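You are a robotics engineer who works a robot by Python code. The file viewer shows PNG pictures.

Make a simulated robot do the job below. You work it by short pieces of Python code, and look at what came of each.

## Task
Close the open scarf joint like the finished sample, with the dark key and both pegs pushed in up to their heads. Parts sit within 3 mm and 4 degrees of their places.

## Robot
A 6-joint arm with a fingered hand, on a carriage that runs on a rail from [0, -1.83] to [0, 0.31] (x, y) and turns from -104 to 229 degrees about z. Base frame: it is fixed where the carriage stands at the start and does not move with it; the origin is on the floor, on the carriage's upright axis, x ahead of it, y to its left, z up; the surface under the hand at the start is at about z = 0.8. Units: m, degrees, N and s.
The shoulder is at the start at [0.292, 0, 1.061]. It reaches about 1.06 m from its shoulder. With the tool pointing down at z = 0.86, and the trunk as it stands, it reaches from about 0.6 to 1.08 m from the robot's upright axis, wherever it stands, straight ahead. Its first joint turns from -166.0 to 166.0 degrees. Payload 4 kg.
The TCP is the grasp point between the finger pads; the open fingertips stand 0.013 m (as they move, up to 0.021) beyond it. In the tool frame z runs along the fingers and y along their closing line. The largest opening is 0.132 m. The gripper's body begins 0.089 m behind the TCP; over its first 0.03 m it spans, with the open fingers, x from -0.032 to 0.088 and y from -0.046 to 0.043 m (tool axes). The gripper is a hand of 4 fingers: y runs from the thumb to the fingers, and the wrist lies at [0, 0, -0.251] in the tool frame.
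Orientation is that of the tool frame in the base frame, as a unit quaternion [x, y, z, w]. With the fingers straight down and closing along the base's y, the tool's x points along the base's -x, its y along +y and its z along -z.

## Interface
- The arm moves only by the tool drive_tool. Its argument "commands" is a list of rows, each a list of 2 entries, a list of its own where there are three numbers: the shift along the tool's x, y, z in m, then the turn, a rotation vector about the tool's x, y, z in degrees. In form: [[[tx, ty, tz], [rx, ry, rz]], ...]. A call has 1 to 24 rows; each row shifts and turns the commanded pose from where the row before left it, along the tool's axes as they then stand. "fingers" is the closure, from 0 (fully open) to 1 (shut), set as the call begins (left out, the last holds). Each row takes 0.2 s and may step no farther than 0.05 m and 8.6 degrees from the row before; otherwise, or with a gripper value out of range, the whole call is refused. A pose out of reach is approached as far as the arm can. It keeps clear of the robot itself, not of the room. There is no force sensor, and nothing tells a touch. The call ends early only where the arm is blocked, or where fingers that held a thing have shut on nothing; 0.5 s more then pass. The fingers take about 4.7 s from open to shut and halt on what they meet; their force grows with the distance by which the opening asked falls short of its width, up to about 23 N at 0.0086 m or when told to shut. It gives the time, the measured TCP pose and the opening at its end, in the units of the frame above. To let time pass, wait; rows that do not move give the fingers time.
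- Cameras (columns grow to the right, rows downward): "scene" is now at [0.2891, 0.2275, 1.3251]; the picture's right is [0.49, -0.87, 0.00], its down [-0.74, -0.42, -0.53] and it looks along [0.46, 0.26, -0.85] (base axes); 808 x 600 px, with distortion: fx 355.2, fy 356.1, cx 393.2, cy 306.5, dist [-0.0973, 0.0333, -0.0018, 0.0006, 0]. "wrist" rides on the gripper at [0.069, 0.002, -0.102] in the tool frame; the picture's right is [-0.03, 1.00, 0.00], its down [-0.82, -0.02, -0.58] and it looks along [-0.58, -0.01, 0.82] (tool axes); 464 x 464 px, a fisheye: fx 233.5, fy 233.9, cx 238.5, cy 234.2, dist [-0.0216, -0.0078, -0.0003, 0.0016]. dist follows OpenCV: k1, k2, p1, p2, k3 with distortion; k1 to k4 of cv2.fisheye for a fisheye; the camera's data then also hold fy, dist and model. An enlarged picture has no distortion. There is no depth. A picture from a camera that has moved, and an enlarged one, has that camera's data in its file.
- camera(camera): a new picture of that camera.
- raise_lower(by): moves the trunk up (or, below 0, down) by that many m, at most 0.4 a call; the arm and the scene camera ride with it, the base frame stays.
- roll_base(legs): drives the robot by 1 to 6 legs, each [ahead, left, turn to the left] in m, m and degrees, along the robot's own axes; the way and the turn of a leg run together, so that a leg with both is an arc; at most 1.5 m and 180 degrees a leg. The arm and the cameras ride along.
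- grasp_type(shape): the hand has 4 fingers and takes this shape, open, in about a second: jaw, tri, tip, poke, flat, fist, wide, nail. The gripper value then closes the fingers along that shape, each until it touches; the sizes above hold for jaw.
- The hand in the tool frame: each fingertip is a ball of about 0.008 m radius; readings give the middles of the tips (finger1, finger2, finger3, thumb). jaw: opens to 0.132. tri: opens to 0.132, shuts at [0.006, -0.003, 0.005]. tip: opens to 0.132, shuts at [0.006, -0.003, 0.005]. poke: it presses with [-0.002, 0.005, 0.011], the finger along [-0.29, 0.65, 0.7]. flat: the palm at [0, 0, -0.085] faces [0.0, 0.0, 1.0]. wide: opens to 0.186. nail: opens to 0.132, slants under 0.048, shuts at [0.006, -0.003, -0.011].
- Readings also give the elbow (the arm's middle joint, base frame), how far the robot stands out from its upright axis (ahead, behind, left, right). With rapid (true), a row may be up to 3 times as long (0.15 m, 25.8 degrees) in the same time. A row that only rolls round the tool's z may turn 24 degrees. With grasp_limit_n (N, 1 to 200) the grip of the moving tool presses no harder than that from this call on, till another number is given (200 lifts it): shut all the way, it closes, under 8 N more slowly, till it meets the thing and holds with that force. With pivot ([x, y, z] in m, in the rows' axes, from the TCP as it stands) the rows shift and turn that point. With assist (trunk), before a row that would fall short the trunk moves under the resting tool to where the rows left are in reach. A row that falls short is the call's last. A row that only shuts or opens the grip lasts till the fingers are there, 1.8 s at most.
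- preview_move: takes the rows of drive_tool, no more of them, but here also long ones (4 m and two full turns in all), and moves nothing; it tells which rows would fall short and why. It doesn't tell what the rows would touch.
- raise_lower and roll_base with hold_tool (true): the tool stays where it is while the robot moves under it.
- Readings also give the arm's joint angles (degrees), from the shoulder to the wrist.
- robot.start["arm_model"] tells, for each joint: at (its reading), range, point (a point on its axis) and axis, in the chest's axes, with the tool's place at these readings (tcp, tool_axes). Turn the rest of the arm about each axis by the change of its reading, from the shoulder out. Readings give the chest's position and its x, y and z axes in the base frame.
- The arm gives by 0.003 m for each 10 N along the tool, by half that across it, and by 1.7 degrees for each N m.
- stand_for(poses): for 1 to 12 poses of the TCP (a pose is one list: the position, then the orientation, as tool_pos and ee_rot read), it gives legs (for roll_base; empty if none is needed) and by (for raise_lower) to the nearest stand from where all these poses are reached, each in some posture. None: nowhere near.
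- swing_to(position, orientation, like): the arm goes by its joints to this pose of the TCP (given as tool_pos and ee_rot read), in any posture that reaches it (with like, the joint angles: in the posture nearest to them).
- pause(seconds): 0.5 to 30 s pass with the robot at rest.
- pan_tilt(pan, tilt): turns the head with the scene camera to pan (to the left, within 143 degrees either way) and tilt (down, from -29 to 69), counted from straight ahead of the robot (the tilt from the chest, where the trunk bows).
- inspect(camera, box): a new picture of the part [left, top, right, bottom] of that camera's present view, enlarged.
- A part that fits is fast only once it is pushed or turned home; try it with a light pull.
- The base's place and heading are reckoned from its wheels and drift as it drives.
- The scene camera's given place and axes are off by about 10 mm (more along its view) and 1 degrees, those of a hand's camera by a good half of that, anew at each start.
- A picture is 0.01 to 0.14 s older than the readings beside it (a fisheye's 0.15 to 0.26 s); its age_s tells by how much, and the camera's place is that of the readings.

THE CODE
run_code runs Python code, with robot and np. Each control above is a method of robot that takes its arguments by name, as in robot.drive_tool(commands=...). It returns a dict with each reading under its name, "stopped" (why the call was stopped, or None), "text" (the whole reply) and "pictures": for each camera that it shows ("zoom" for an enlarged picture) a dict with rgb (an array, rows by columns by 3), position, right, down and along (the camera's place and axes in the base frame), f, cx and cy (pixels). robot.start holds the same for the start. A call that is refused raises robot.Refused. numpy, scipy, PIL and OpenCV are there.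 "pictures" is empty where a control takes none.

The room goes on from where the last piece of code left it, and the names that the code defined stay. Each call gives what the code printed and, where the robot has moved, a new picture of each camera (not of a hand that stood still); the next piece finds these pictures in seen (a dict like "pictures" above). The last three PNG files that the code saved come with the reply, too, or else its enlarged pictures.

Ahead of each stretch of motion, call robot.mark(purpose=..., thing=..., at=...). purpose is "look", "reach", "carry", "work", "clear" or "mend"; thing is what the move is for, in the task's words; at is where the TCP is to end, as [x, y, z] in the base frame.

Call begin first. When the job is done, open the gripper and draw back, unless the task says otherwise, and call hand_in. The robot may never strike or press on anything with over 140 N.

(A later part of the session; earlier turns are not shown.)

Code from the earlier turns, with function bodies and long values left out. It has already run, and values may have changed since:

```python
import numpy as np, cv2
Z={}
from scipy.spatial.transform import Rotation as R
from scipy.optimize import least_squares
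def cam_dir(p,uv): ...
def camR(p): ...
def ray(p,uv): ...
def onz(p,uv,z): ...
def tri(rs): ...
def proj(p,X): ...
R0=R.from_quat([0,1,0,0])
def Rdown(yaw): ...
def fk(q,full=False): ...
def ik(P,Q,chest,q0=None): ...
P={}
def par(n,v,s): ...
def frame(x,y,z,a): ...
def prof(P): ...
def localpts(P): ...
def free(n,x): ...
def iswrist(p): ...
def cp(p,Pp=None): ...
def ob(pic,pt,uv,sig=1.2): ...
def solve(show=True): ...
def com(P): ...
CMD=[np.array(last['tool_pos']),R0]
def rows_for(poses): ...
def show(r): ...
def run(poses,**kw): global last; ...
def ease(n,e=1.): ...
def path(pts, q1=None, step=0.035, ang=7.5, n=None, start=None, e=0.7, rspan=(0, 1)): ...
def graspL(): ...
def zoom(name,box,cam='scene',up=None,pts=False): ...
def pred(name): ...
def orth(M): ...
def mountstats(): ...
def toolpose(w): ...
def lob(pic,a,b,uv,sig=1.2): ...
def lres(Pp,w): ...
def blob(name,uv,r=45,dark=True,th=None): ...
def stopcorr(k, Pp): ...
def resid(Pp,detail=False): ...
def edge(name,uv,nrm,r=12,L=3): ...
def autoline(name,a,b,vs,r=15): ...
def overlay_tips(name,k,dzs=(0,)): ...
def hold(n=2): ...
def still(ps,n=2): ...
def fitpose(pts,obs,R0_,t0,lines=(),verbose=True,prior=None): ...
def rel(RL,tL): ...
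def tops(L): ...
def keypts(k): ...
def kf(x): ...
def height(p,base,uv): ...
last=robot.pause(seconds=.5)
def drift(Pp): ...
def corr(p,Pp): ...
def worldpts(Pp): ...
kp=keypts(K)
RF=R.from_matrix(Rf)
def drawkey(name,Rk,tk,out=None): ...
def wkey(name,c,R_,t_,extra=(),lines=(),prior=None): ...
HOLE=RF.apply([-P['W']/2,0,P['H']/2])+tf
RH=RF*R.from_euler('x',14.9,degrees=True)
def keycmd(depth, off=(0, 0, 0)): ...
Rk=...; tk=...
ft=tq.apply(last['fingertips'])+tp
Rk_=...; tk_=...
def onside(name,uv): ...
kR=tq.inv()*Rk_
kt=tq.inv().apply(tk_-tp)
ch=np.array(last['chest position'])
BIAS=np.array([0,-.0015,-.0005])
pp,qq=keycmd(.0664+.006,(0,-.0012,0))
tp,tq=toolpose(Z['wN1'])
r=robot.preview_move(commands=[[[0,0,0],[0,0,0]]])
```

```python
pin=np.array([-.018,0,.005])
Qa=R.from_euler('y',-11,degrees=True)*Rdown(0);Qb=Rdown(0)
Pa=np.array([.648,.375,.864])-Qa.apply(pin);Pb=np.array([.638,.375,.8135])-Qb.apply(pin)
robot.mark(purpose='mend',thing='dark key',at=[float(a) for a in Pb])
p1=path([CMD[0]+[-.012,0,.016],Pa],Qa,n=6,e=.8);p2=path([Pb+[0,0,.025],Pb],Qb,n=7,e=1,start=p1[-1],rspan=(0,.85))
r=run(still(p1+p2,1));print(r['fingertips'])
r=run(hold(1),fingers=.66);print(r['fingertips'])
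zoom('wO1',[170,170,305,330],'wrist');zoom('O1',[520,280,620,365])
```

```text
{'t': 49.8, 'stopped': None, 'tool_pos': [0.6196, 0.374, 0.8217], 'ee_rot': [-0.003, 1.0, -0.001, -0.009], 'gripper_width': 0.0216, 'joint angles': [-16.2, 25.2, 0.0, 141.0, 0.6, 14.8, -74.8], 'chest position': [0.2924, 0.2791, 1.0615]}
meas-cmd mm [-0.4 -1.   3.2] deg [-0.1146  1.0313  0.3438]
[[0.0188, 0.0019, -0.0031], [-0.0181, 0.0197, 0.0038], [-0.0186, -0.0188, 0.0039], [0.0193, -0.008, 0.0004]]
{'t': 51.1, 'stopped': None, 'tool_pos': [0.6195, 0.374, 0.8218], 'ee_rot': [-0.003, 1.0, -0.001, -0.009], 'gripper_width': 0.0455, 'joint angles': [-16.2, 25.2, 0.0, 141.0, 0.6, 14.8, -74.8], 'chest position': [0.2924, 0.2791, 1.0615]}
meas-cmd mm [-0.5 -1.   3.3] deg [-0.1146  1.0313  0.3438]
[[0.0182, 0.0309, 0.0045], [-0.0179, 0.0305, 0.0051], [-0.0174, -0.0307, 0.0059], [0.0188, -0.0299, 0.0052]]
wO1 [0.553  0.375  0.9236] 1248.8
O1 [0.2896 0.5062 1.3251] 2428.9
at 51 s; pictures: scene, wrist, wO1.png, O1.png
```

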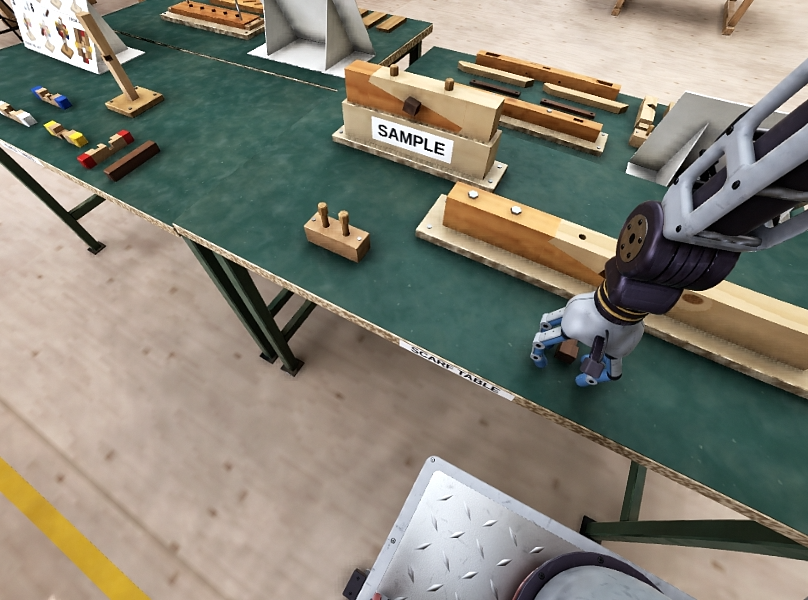

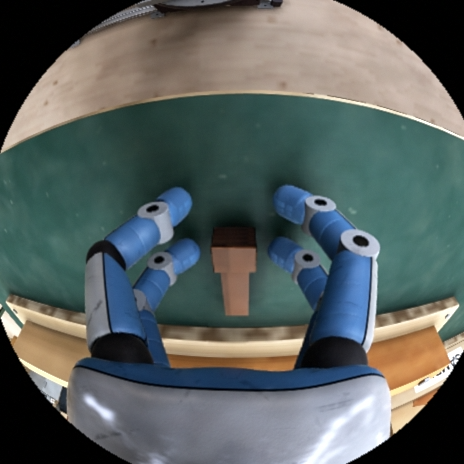

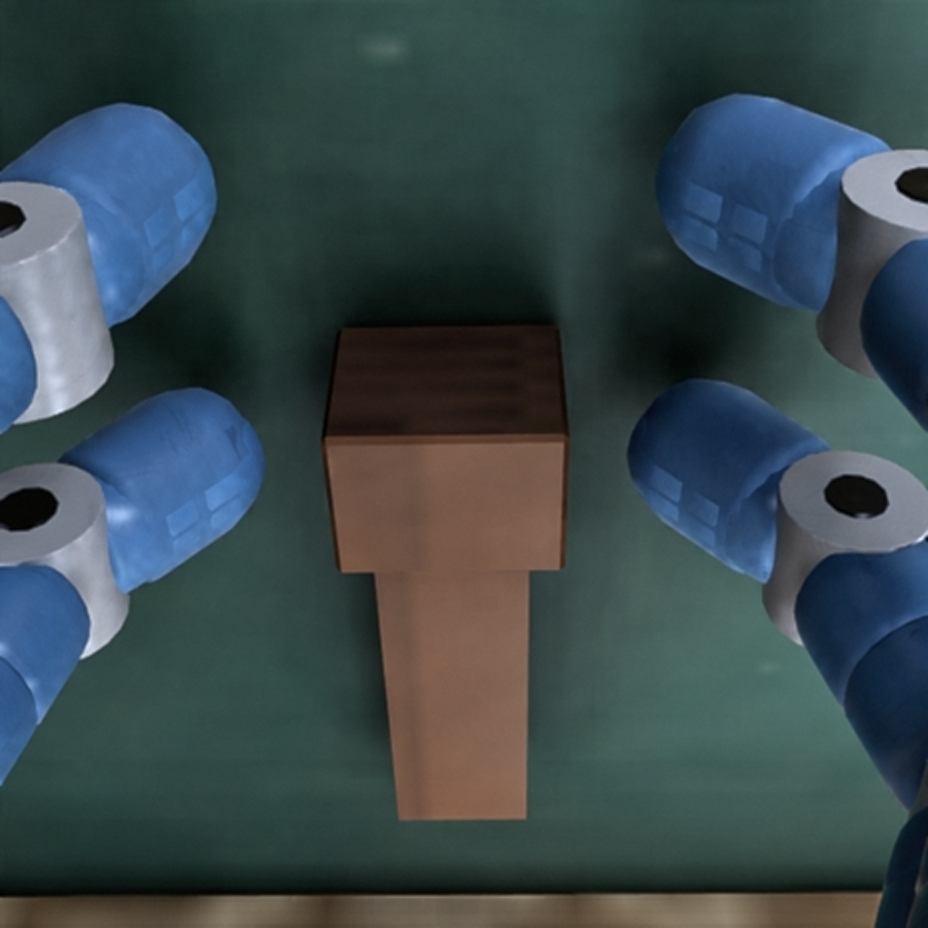

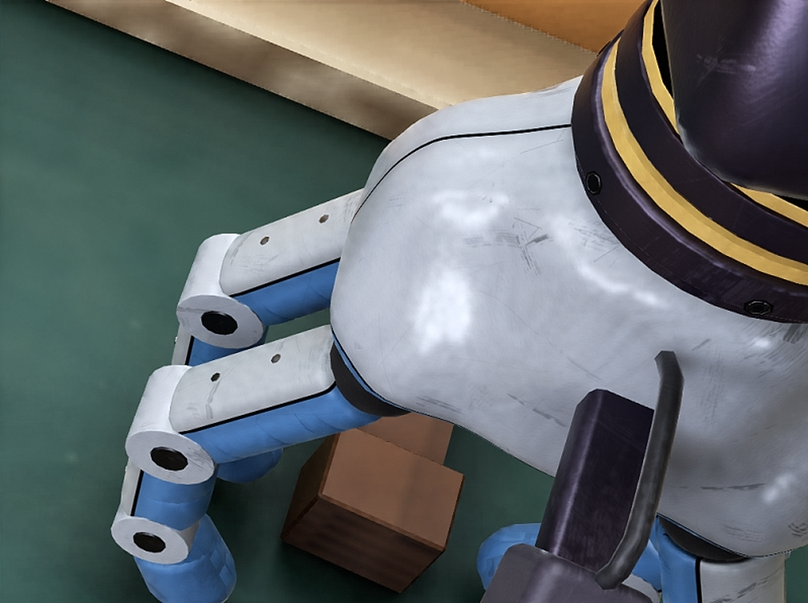

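```python
tp,tq=toolpose(Z['wO1']);print('cam-cmd',(tp-CMD[0])*1e3,(tq*CMD[1].inv()).as_rotvec(degrees=True))
CMD[:]=[tp.copy(),tq]
RK,tK=wkey('wO1',dict(hbrb=(338,327),hblb=(559,325),hbrt=(321,438),hblt=(570,436),hfrt=(337,573),hflt=(565,570),s1rt=(399,820),s1lt=(527,819)),R.identity(),np.array([.65,.375,.811]),extra=[('O1','hblt',(318,495)),('O1','hbrt',(446,549)),('O1','hblb',(280,540)),('O1','hbrb',(400,594)),('O1','hfrt',(465,474))])
print(tK,RK.as_euler('ZYX',degrees=True))
Rk_,tk_=wkey('wO1',dict(hbrb=(338,327),hblb=(559,325),hbrt=(321,438),hblt=(570,436),hfrt=(337,573),hflt=(565,570),s1rt=(399,820),s1lt=(527,819)),R.identity(),np.array([.65,.375,.811]))
print(tk_,Rk_.as_euler('ZYX',degrees=True))
```

```text
cam-cmd [-0.4154 -2.4559  1.7744] [-0.197   1.1307  0.2518]
res [ 4.7  2.1  0.1  1.2  6.2  1.7 -0.4  0.7  5.4 -1.2 -0.9 -0.6  1.   0.2 -1.1  0.1  2.4  3.8 -0.8  4.9  2.   2.7  2.3  2.6  0.6  4.2] sd [0.0049 0.0027 0.0019 0.0003 0.0001 0.0003]
[0.6507 0.3728 0.8103] [ 0.2748  2.9564 -0.1845]
res [ 0.4 -1.3 -0.1 -2.5  0.7  1.7 -1.1  0.5  1.4 -0.2 -1.1  0.2  0.3  0.4 -0.5  0.4] sd [0.0042 0.0027 0.0017 0.0003 0.0001 0.0003]
[0.6488 0.3726 0.8122] [0.4803 3.5766 0.002 ]
at 51 s; pictures: none, as the robot has not moved
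```

```python
RK=R.from_euler('ZY',[.35,3.1],degrees=True);tK=np.array([.6501,.3726,.8110])
QK=RK*R0;GK=RK.apply([.0045,0,.001])+tK-QK.apply([0,0,.005]);print(GK)
robot.mark(purpose='mend',thing='dark key',at=[float(a) for a in GK])
r=run(path([GK],QK,n=4,e=1),fingers=.70)
r=run(hold(1),fingers=1.0,grasp_limit_n=15);print(r['fingertips'])
zoom('wP1',[170,150,305,310],'wrist')
for i in range(2):
    last=robot.pause(seconds=.5);print(last['t'],last['gripper_width'],last['fingertips'])
zoom('wP2',[170,150,305,310],'wrist');zoom('P2',[520,280,620,375])
tp,tq=toolpose(Z['wP2']);print('cam-cmd',(tp-CMD[0])*1e3,(tq*CMD[1].inv()).as_rotvec(degrees=True))
drawkey('wP2',RK,tK);drawkey('P2',RK,tK)
```

```text
[0.6549 0.3726 0.8167]
{'t': 52.3, 'stopped': None, 'tool_pos': [0.6544, 0.3741, 0.8181], 'ee_rot': [-0.003, 1.0, 0.0, -0.026], 'gripper_width': 0.0394, 'joint angles': [-14.3, 28.5, 0.0, 134.3, 2.0, 20.2, -78.0], 'chest position': [0.2924, 0.2791, 1.0615]}
meas-cmd mm [-0.5178  1.4706  1.3521] deg [ 0.0097 -0.1213 -0.0065]
{'t': 54.1, 'stopped': None, 'tool_pos': [0.6544, 0.3742, 0.8181], 'ee_rot': [-0.003, 1.0, 0.0, -0.025], 'gripper_width': 0.021, 'joint angles': [-14.4, 28.4, 0.0, 134.3, 2.0, 20.1, -77.9], 'chest position': [0.2924, 0.2791, 1.0615]}
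meas-cmd mm [-0.5178  1.5706  1.3521] deg [ 0.01   -0.2358 -0.0065]
[[0.0178, 0.0194, 0.0046], [-0.0175, 0.015, 0.005], [-0.0185, -0.0148, 0.0043], [0.019, -0.0188, 0.0049]]
wP1 [0.5906 0.374  0.9219] 1255.6
54.6 0.021 [[0.0178, 0.0194, 0.0046], [-0.0175, 0.015, 0.005], [-0.0185, -0.0148, 0.0043], [0.019, -0.0188, 0.0049]]
55.1 0.021 [[0.0178, 0.0194, 0.0046], [-0.0175, 0.015, 0.005], [-0.0185, -0.0148, 0.0043], [0.019, -0.0188, 0.0049]]
wP2 [0.5906 0.3741 0.9219] 1255.6
P2 [0.2896 0.5062 1.3251] 2173.1
cam-cmd [-1.0594 -0.5766 -0.2514] [ 0.0255 -0.1433 -0.0717]
at 55 s; pictures: scene, wrist, wP1.png, wP2.png, P2.png
```

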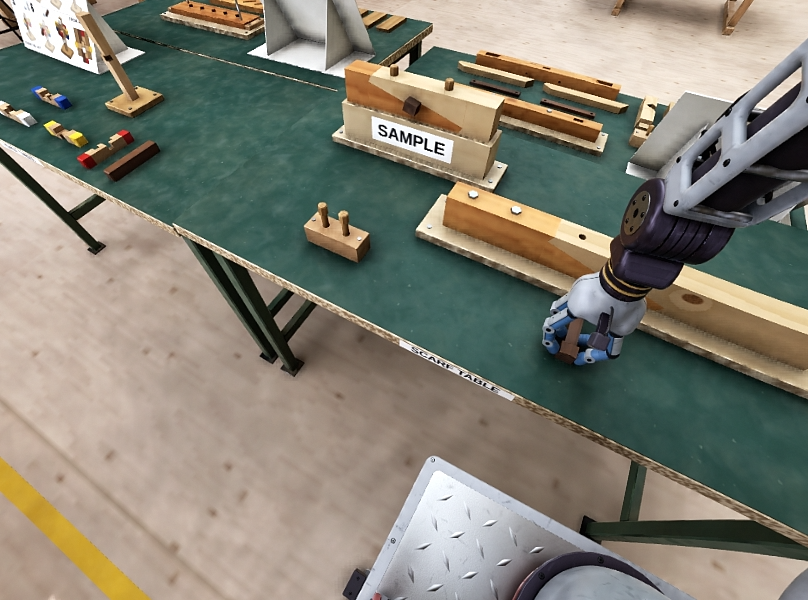

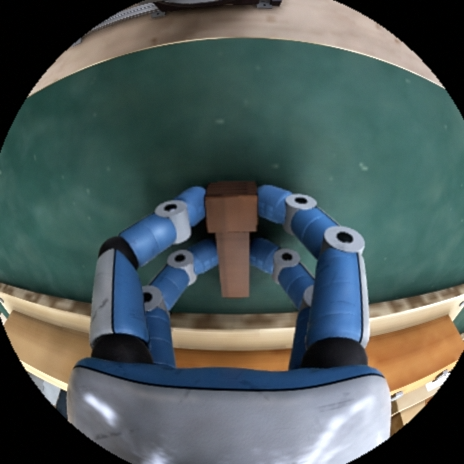

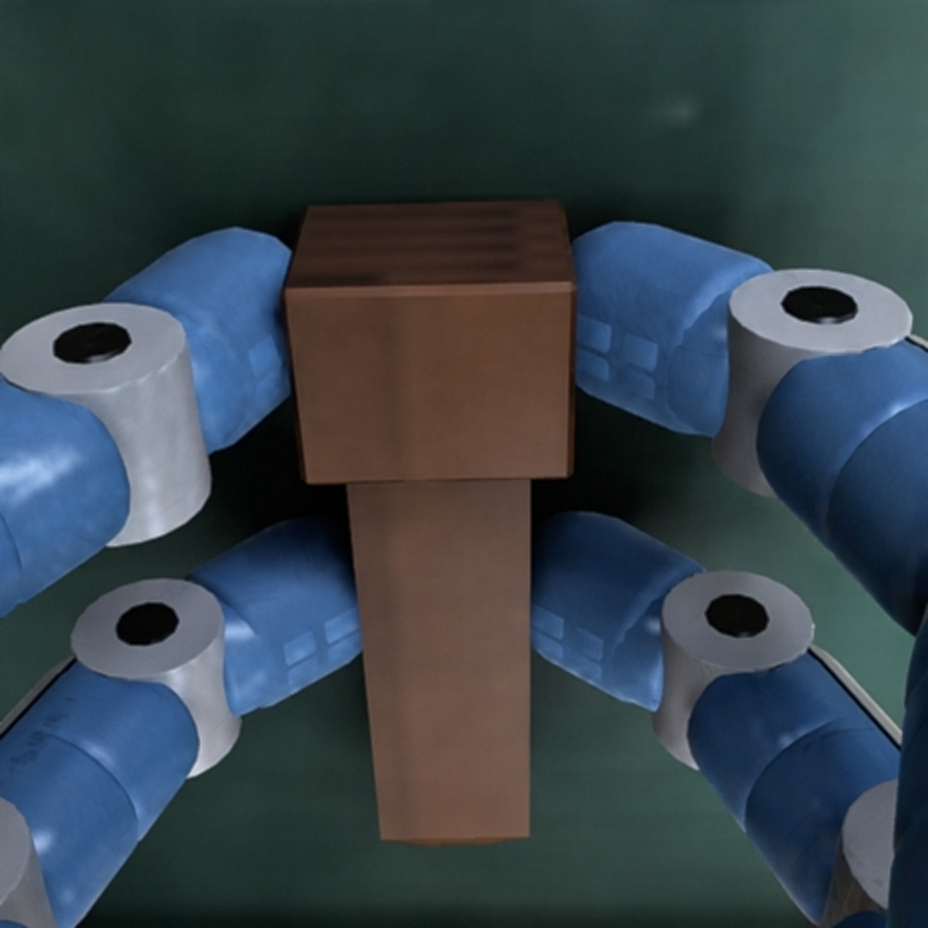

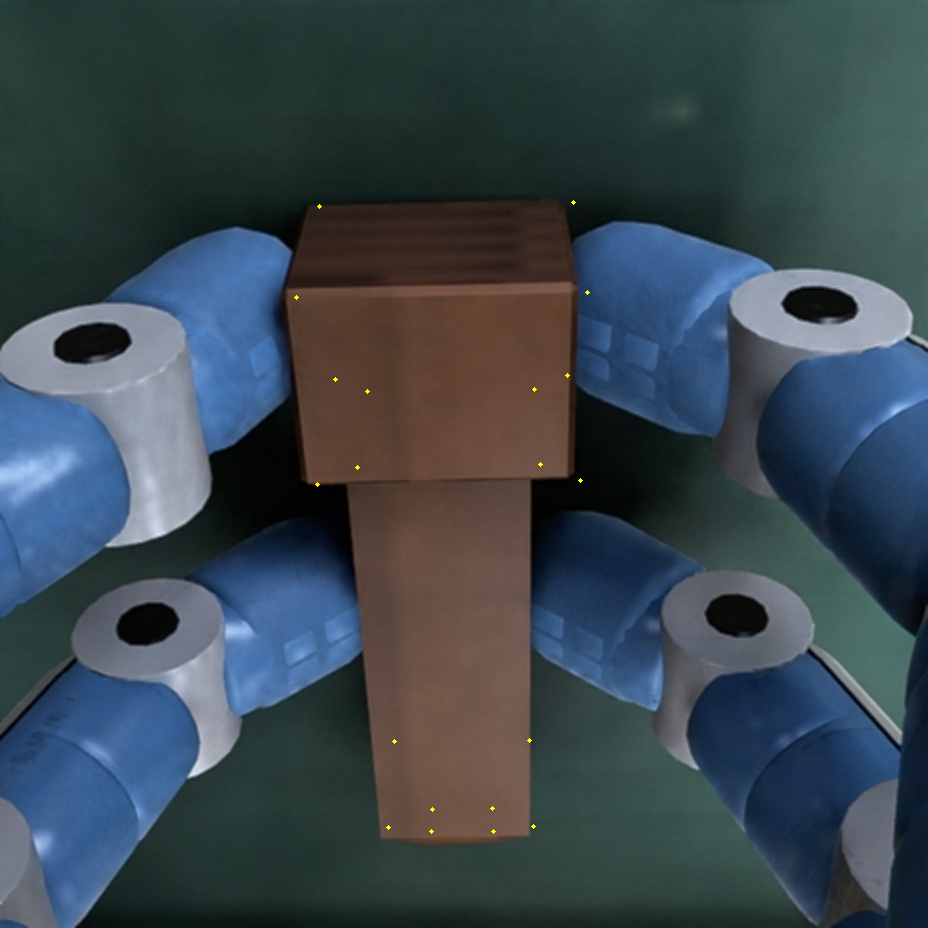

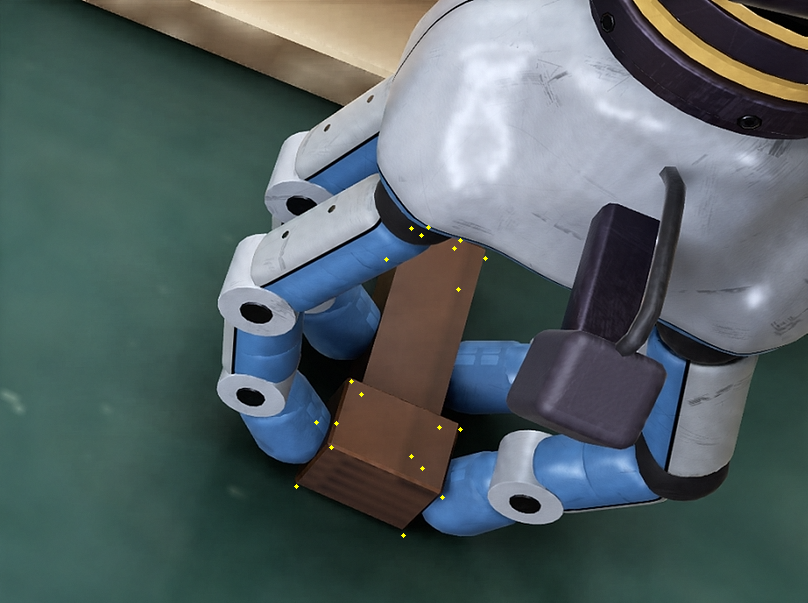

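```python
cP=dict(hbrb=(305,207),hblb=(563,199),hbrt=(284,291),hblt=(577,285),hfrt=(303,485),hflt=(572,477),s1rt=(381,838),s1lt=(529,835))
Rk,tk=wkey('wP2',cP,RK,tK);print(tk,Rk.as_euler('ZYX',degrees=True))
Rk2,tk2=wkey('wP2',cP,RK,tK,extra=[('P2','hflt',(349,378)),('P2','hfrt',(459,423)),('P2','hblt',(329,445)),('P2','hbrt',(441,492)),('P2','hblb',(296,482)),('P2','hbrb',(403,530)),('P2','s1rt',(486,249))]);print(tk2,Rk2.as_euler('ZYX',degrees=True))
kR=tq.inv()*Rk;kt=tq.inv().apply(tk2-tp);print(kt)
BIAS=np.array([-.0005,-.0005,-.0003])
pp,qq=keycmd(.0664+.005,(0,-.0015,0));print(pp,ik(pp,qq,ch,last['joint angles']),ik(*keycmd(0.03),ch,last['joint angles']))
robot.mark(purpose='carry',thing='dark key',at=[float(a) for a in pp])
r=run(still(path([CMD[0]+[0,0,.04],pp+[-.04,0,.008],pp-BIAS],qq,n=10,e=1,rspan=(.12,.95)),3));print(r['fingertips'])
zoom('wQ1',[170,170,305,330],'wrist');zoom('Q1',[550,250,640,335])
tp,tq=toolpose(Z['wQ1']);print('cam-cmd',(tp-CMD[0])*1e3,(tq*CMD[1].inv()).as_rotvec(degrees=True))
drawkey('wQ1',tq*kR,tq.apply(kt)+tp);drawkey('Q1',tq*kR,tq.apply(kt)+tp);pred('wQ1')
```

```text
res [ 0.7 -1.9 -1.6 -0.1 -0.8  1.2  0.2  0.1  2.5 -1.2 -0.3  0.6  0.2  0.5 -0.3  0.2] sd [0.0044 0.0027 0.0013 0.0001 0.     0.0002]
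[0.6494 0.3716 0.8123] [ 0.6128  1.8746 -0.5725]
res [ 4.4  0.6 -0.6  2.7  3.3  1.3  1.1  0.7  5.7 -2.1  0.4 -0.   1.6  0.1  0.4  0.   4.3  5.7  4.7  7.5  3.6  6.   3.9  7.7  3.1  6.7  4.4  6.3  4.4
  6.9] sd [0.0052 0.0032 0.0017 0.0002 0.0001 0.0003]
[0.65   0.3717 0.8112] [ 0.5653  1.4272 -0.5328]
[ 0.0035 -0.0003  0.0055]
[0.7179 0.3577 0.8607] (array([  -1.5,   26.9,    0. ,  126.7,   31.3,   31. , -116.1]), 0.0) (array([  -1.6,   30.2,    0. ,  119.5,   28.4,   34.3, -112.5]), 0.0)
{'t': 57.8, 'stopped': None, 'tool_pos': [0.7194, 0.3601, 0.8614], 'ee_rot': [0.002, 0.991, 0.136, -0.009], 'gripper_width': 0.0213, 'joint angles': [-1.8, 26.7, 0.0, 126.7, 31.6, 31.0, -116.0], 'chest position': [0.2924, 0.2791, 1.0615]}
meas-cmd mm [1.0275 1.9381 0.3704] deg [ 0.1166 -0.0789 -0.2067]
[[0.0178, 0.0194, 0.0046], [-0.0175, 0.015, 0.005], [-0.0185, -0.0148, 0.0043], [0.019, -0.0188, 0.0049]]
wQ1 [0.6513 0.3335 0.9604] 1248.8
Q1 [0.2897 0.5062 1.3251] 2419.2
cam-cmd [-0.3875  0.338  -0.8485] [ 0.0768 -0.0084 -0.2027]
Fstb_n(400,685) Fstb_f(417,883) Fstt_n(395,775) Fh1(859,779) Fh2(57,890) Jstt_n(534,681) Jstt_f(533,880) Jstb_n(538,771)
at 58 s; pictures: scene, wrist, wQ1.png, Q1.png
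```

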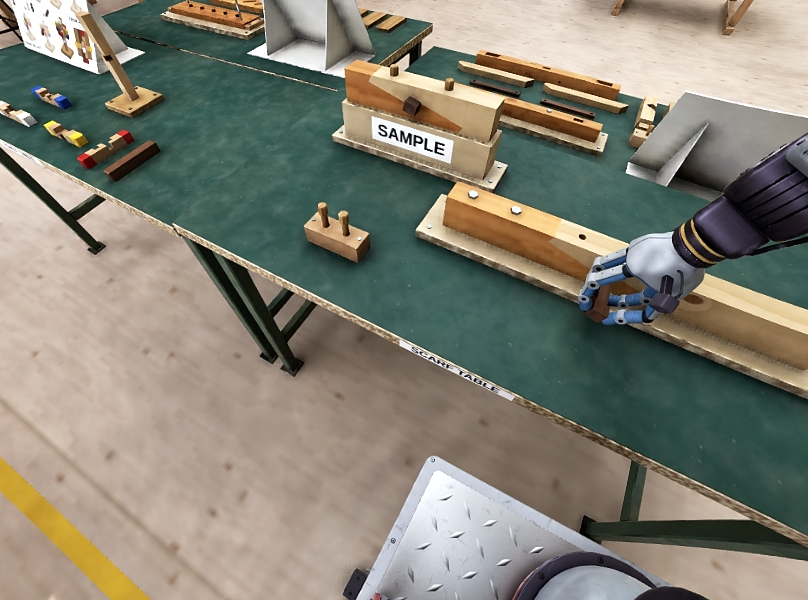

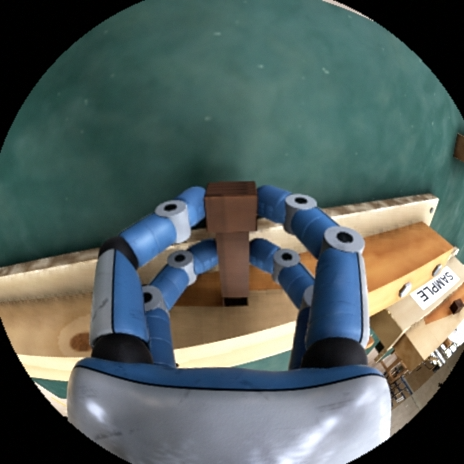

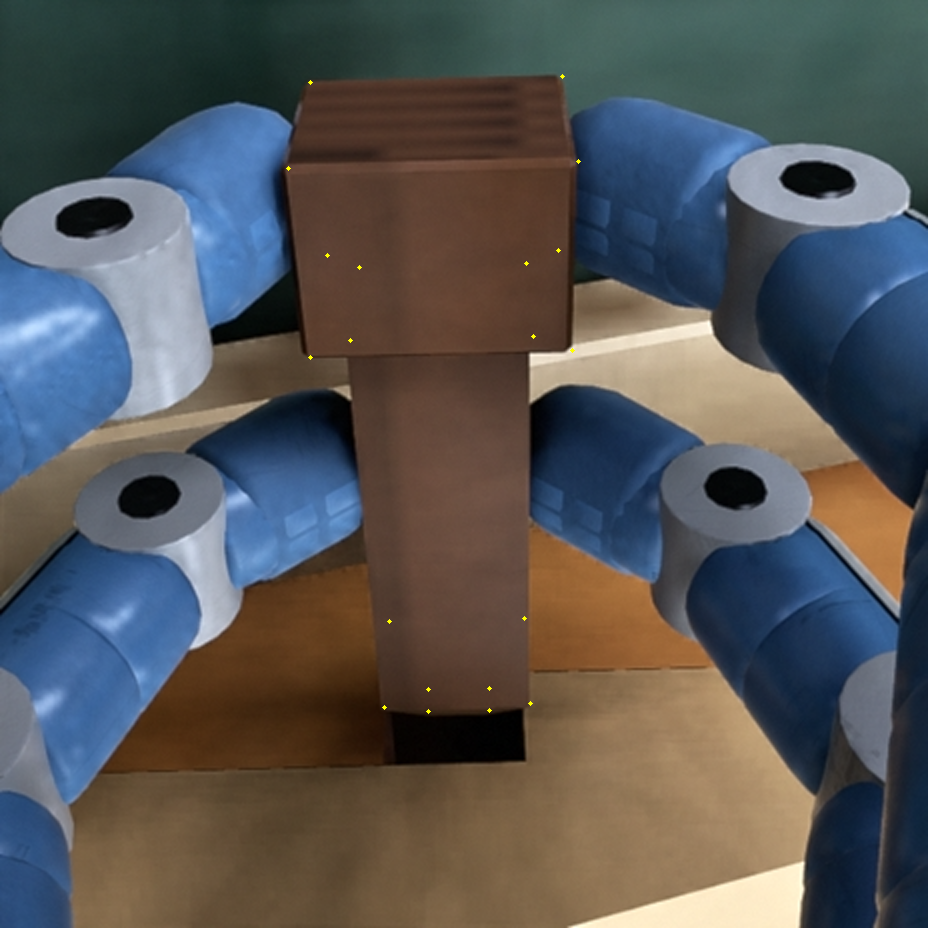

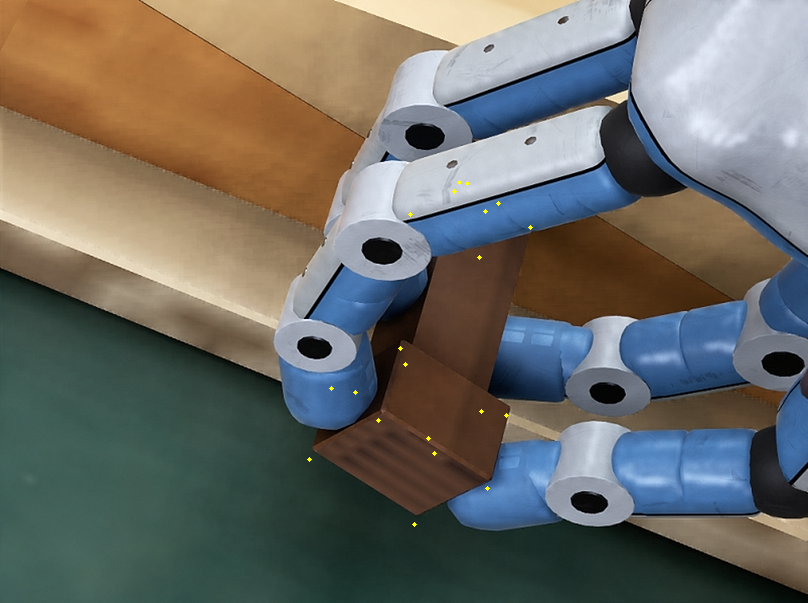

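```python
zoom('wQ2',[200,265,280,345],'wrist',pts=True);zoom('wQ3',[370,185,460,300],'wrist',pts=True);zoom('wQ4',[10,250,110,370],'wrist',pts=True)
```

```text
wQ2 [0.6513 0.3335 0.9604] 2377.8
Fstb_n(313,295) Fstb_f(345,671) Fstt_n(303,466) Fstt_f(338,842) Jstt_n(567,288) Jstt_f(565,666) Jstb_n(576,459) Jstb_f(572,837) 
wQ3 [0.6513 0.3335 0.9604] 1008.0
Fendb_n(406,330) Fendb_f(310,476) Fend_n(769,491) Fend_f(608,652) FBnl(597,188) FBbnl(501,159) Fboltnl(509,267) FBfl(345,540) FBbfl(280,500) Fboltfl(338,512) Fb1(585,632) Fb2(294,721) Sb1(55,769) Sb2(0,865) 
wQ4 [0.6513 0.3335 0.9604] 448.6
Ftip_n(670,120) Ftip_f(714,190) Ftoe_n(697,89) Ftoe_f(735,159) Fh2(814,155) FBfr(53,383) FBbfr(118,322) Fboltfr(56,359) Cdp31(287,521) Jendb_f(82,317) Jroot_n(671,120) Jroot_f(715,190) Jlip_n(697,88) Jlip_f(735,158) Jh2(814,266)
at 58 s; pictures: wQ2.png, wQ3.png, wQ4.png
```

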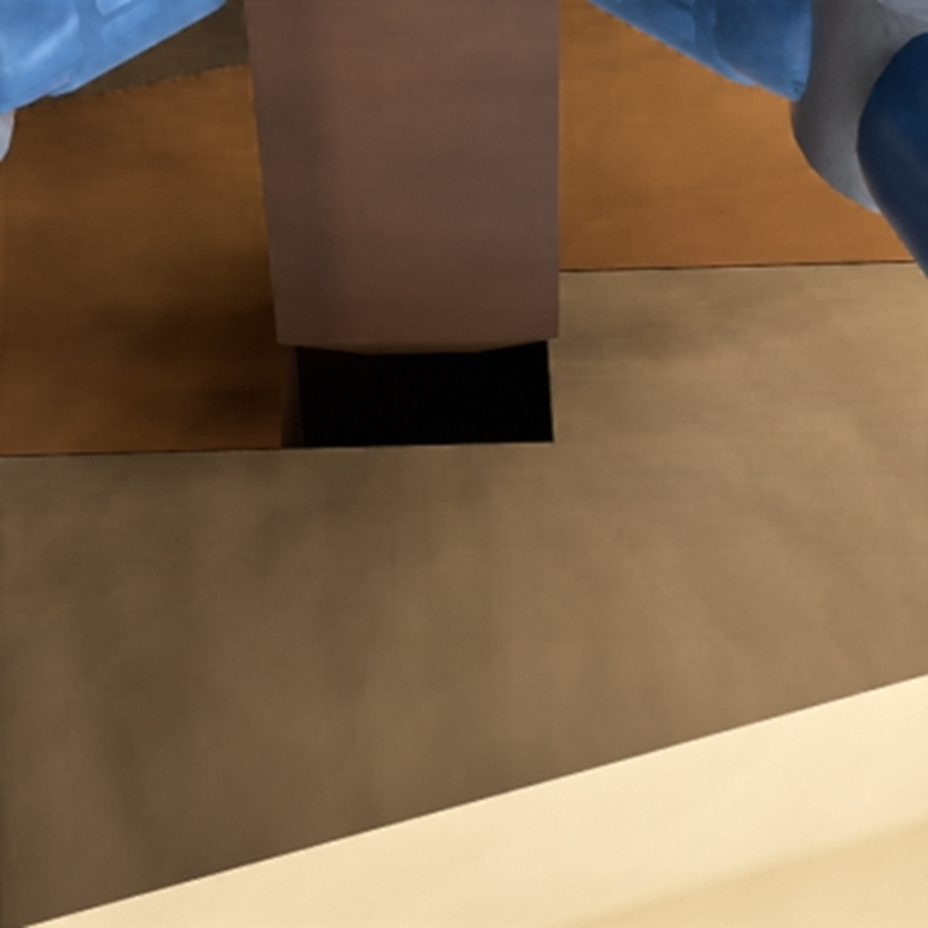

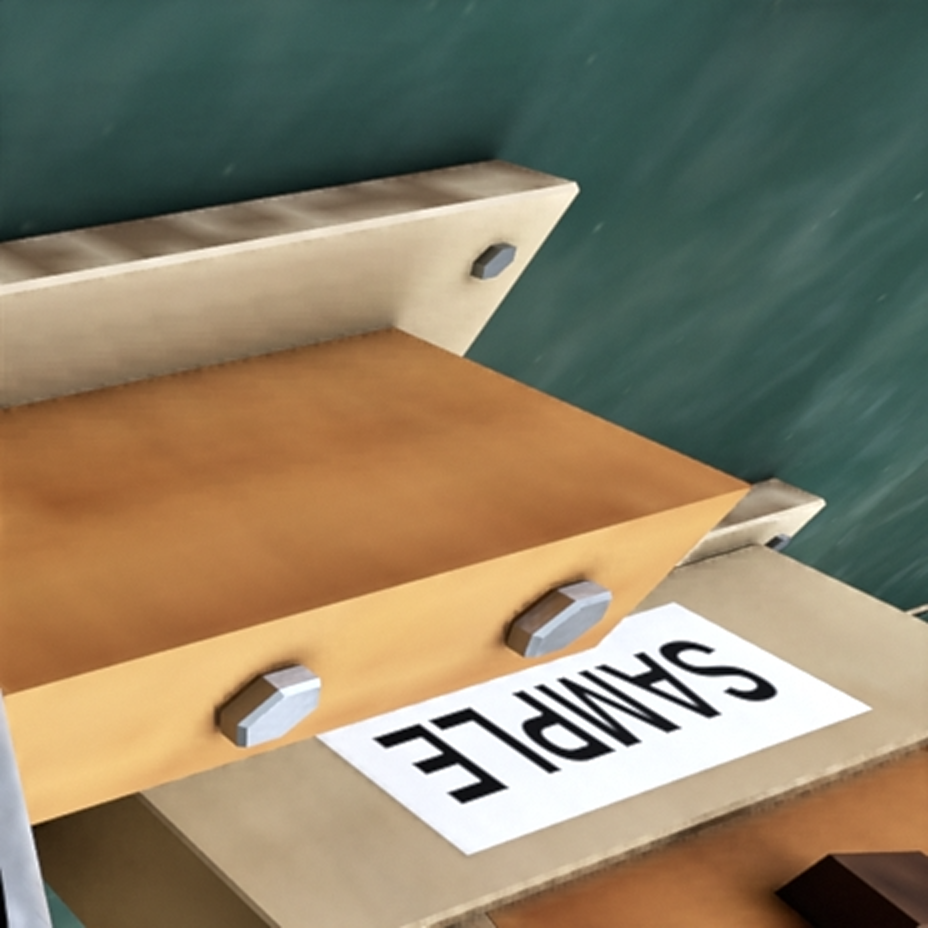

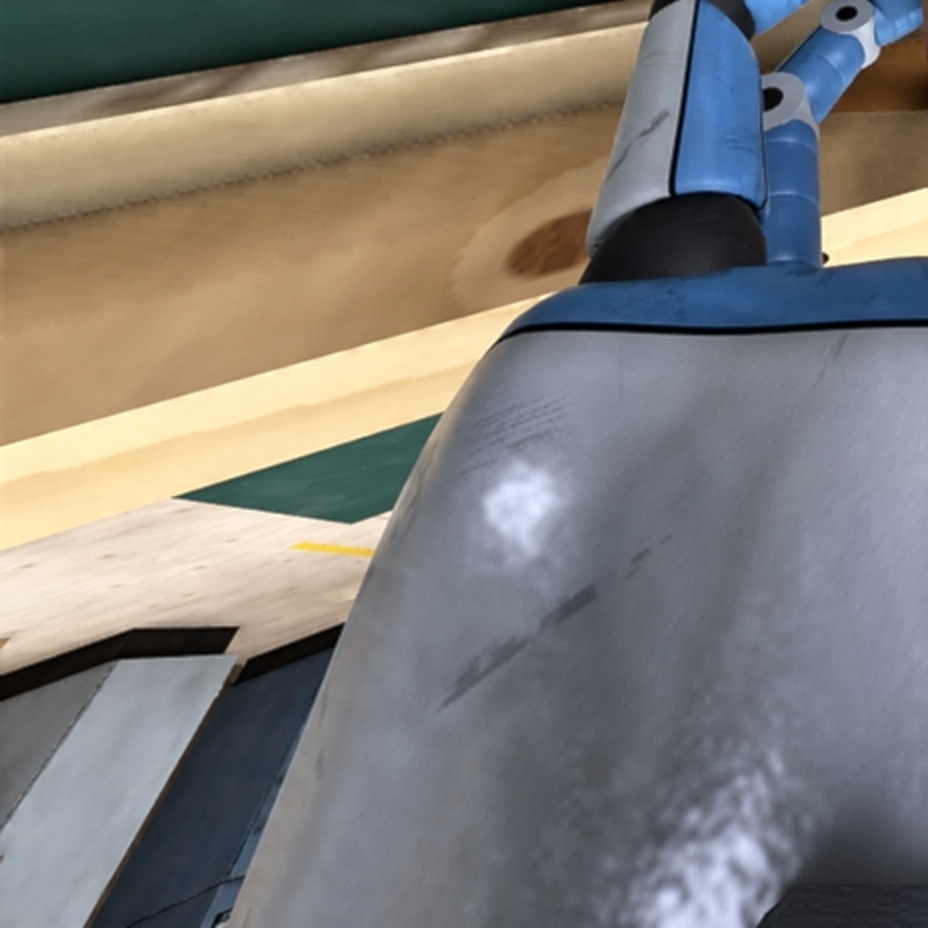

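```python
zoom('Q2',[570,275,635,330]);zoom('Q3',[535,210,625,280],pts=True)
```

```text
Q2 [0.2897 0.5062 1.3251] 3748.9
Q3 [0.2897 0.5062 1.3251] 2919.4
Flip_n(172,244) Flip_f(238,88) Froot_n(112,281) Froot_f(179,126) Fstb_f(682,435) Fstt_n(699,565) Fstt_f(745,394) Fh1(356,331) Jtoe_n(172,244) Jtoe_f(238,87) Jtip_n(112,280) Jtip_f(179,126) Jstt_n(550,550) Jstt_f(600,385) Jstb_n(611,511) Jstb_f(660,342) Jh1(416,238)
at 58 s; pictures: Q2.png, Q3.png
```

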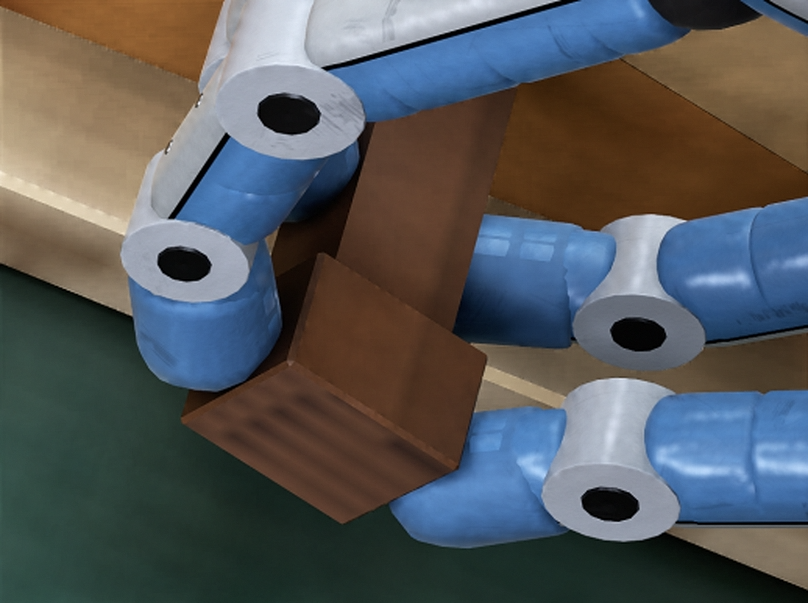

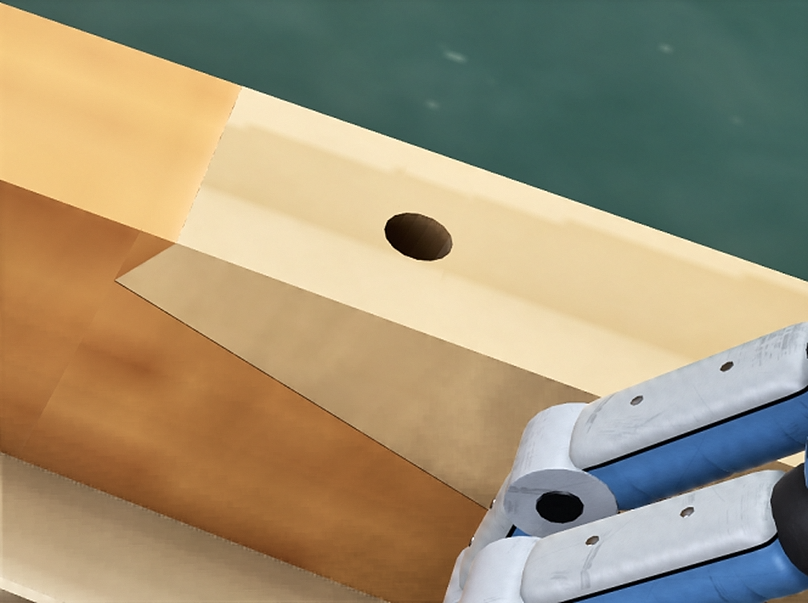

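```python
WP=worldpts(P)
def joint(pts,R_,t_,oo,ol,wo,wl,ref_t,ref_R,verbose=True,prior=None):
    names=set(o[0] for L in(oo,ol,wo,wl) for o in L);C0={n:cp(Z[n]) for n in names}
    def cams(x):
        C={}
        for n,p in C0.items():
            y=x[6:12] if iswrist(p) else x[12:18];M=R.from_rotvec(y[:3]).as_matrix()@camR(p)
            C[n]=dict(p,position=p['position']+y[3:],right=M[:,0],down=M[:,1],along=M[:,2])
        return C
    def ln(p,A,B,uv):
        d=cam_dir(p,uv);nn=np.cross(A-p['position'],B-p['position'])@camR(p);return nn@(d/d[2])/np.linalg.norm(nn[:2])*p['f']
    def f(x):
        C=cams(x);Rr=R.from_rotvec(x[:3])*R_;t=t_+x[3:6];out=[]
        for n,k,uv in oo: out+=list(proj(C[n],Rr.apply(pts[k])+t)[0]-uv)
        for n,a,b,uv in ol: out.append(ln(C[n],Rr.apply(pts[a])+t,Rr.apply(pts[b])+t,uv))
        for n,k,uv in wo: out+=list(proj(C[n],WP[k])[0]-uv)
        for n,a,b,uv in wl: out.append(ln(C[n],WP[a],WP[b],uv))
        out=list(np.array(out)/1.3)+list(x[6:9]/.003)+list(x[9:12]/.002)+list(x[12:15]/.001)+list(x[15:18]/.0003)
        if prior is not None: out+=list(x[:6]/prior)
        return np.array(out)
    s=least_squares(f,np.zeros(18),x_scale=.01,loss='soft_l1',f_scale=2);x=s.x
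    Rr=R.from_rotvec(x[:3])*R_;t=t_+x[3:6]
    if verbose: print('res',np.round(s.fun,1));print('wrist err deg',np.degrees(x[6:9]),'mm',x[9:12]*1e3,'sd',np.sqrt(np.diag(np.linalg.inv(s.jac.T@s.jac)))[:6])
    print('origin in ref mm',ref_R.inv().apply(t-ref_t)*1e3,'ypr',(ref_R.inv()*Rr).as_euler('ZYX',degrees=True))
    return Rr,t,cams(x)
oo=[('wQ1',k,uv) for k,uv in dict(hbrb=(306,82),hblb=(561,75),hbrt=(285,166),hblt=(576,160),hfrt=(303,357),hflt=(571,351)).items()]+[('wQ2','s1rt',(278,343)),('wQ2','s1lt',(559,337)),('wQ2','trt',(360,355)),('wQ2','tlt',(480,352))]+[('Q2',k,uv) for k,uv in dict(hflt=(321,252),hfrt=(488,354),hblt=(290,360),hbrt=(458,469),hblb=(180,420),hbrb=(343,524)).items()]
ol=[('Q2','s0lt','s1lt',(336,258)),('Q2','s0lt','s1lt',(373,126)),('Q2','s0rt','s1rt',(453,329)),('Q2','s0rt','s1rt',(516,92)),('wQ1','s0rt','s1rt',(349,360)),('wQ1','s0lt','s1lt',(529,356))]
wo=[('wQ2','Jstb_n',(553,441)),('wQ2','Fstt_n',(280,447)),('wQ3','Fend_n',(751,488)),('wQ3','Fendb_n',(395,327)),('wQ3','Fboltnl',(497,264)),('wQ3','Fb1',(569,627)),('wQ3','Fb2',(283,717)),('Q3','Flip_n',(176,243)),('Q3','Flip_f',(241,87)),('Q3','Froot_n',(115,280)),('Q3','Jh1',blob('Q3',(418,236),50)[0])]
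wl=[('wQ2','Fstt_n','Ftip_n',(3,455)),('wQ2','Fstb_n','Froot_n',(565,270)),('wQ2','Fstb_n','Froot_n',(910,261)),('wQ2','Jtoe_n','Jend_n',(40,923)),('wQ2','Jtoe_n','Jend_n',(925,675)),('wQ4','Jtoe_n','Jend_n',edge('wQ4',(10,443),[0,1],5,0)[0]),('wQ4','Jtoe_n','Jend_n',edge('wQ4',(500,308),[0,1],5,0)[0]),('wQ4','Jlip_n','Jendb_n',(10,228)),('wQ4','Jlip_n','Jendb_n',(600,106)),('Q2','Fstt_n','Ftip_n',(625,62)),('Q2','Fstt_n','Ftip_n',(805,172))]
Rk,tk,CJ=joint(kp,RH,HOLE-[.07,0,0],oo,ol,wo,wl,HOLE,RH)
print('shaft end',RH.inv().apply(Rk.apply([.0584,0,0])+tk-HOLE)*1e3)
```

```text
res [ 0.9 -0.5 -0.5  0.1 -0.5  0.5 -0.4 -0.3  2.7 -0.  -0.5 -0.1 -0.1  0.8 -1.6  1.   1.4 -1.1 -0.1 -0.7  1.  -1.1 -0.2 -0.1 -0.7  1.9 -0.2 -0.8  0.5
  1.4  0.1 -0.2  0.3 -1.   0.4 -0.3 -0.2  1.2 -0.4 -0.6 -0.2  0.1  1.4 -1.1 -0.3  0.2 -0.6  0.3  0.9 -0.1 -1.9 -1.6 -0.9 -0.1 -0.4 -0.6 -0.3 -0.5
  0.4  0.2 -0.8 -0.8 -1.1 -0.   0.4  0.6  0.6 -1.  -1.3  0.  -0.4  0.6 -0.   0.9  0.5  0.4  0.7  0.2  0.5  0.3 -0.5  0.2 -0. ]
wrist err deg [ 0.0947 -0.0057  0.152 ] mm [0.9139 0.7945 1.3426] sd [0.0034 0.0021 0.0012 0.0003 0.0001 0.0003]
origin in ref mm [-70.8589   0.4497   1.0812] ypr [-0.0098 -0.3127  0.2752]
shaft end [-12.4597   0.4398   1.3999]
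at 58 s; pictures: none, as the robot has not moved
```

```python
def retarget(Rcur,tcur,Rgoal,tgoal):
    D=Rgoal*Rcur.inv();return tgoal+D.apply(CMD[0]-tcur),D*CMD[1]
AX=RH.apply([1,0,0])
p0,q0=retarget(Rk,tk,RH,HOLE+RH.apply([0,-.0001,-.0001]))
KHOME=(p0.copy(),q0)
robot.mark(purpose='work',thing='dark key',at=[float(a) for a in p0-AX*.035])
p1=path([p0-AX*.066],q0,n=2,e=.5);p2=path([p0-AX*.052],n=5,e=.6,start=p1[-1])
r=run(still(p1+p2,2));print(r['fingertips'])
zoom('wR1',[170,170,305,330],'wrist',pts=True);zoom('R2',[570,265,635,320]);zoom('R3',[535,210,625,280])
print(blob('Q3',(418,236),50),blob('R3',(418,236),50))
tp,tq=toolpose(Z['wR1']);print('cam-cmd',(tp-CMD[0])*1e3,(tq*CMD[1].inv()).as_rotvec(degrees=True))
drawkey('R2',RH,HOLE-AX*.052)
```

```text
{'t': 59.7, 'stopped': None, 'tool_pos': [0.7371, 0.36, 0.8594], 'ee_rot': [-0.002, 0.991, 0.134, -0.013], 'gripper_width': 0.0217, 'joint angles': [-1.8, 28.6, 0.0, 123.1, 29.3, 32.9, -113.9], 'chest position': [0.2924, 0.2791, 1.0615]}
meas-cmd mm [-0.1566  1.9912 -0.3387] deg [0.1708 0.0149 0.2219]
[[0.0178, 0.0194, 0.0046], [-0.0175, 0.015, 0.005], [-0.0179, -0.0146, 0.005], [0.019, -0.0188, 0.0049]]
wR1 [0.6715 0.3334 0.9608] 1248.8
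Fstb_n(391,594) Fstb_f(408,818) Fstt_n(384,682) Fstt_f(403,909) Fh1(878,707) Fh2(23,811) Jstt_n(533,592) Jstt_f(530,816) Jstb_n(538,680) Jstb_f(533,907) 
R2 [0.2896 0.5062 1.3251] 3748.9
R3 [0.2896 0.5062 1.3251] 2919.4
(array([417.827 , 236.4868]), array([68, 48], dtype=int32)) (array([417.8706, 236.4752]), array([68, 48], dtype=int32))
cam-cmd [0.0408 0.4815 0.2799] [0.0614 0.0693 0.2276]
at 60 s; pictures: scene, wrist, wR1.png, R3.png, R2.png
```

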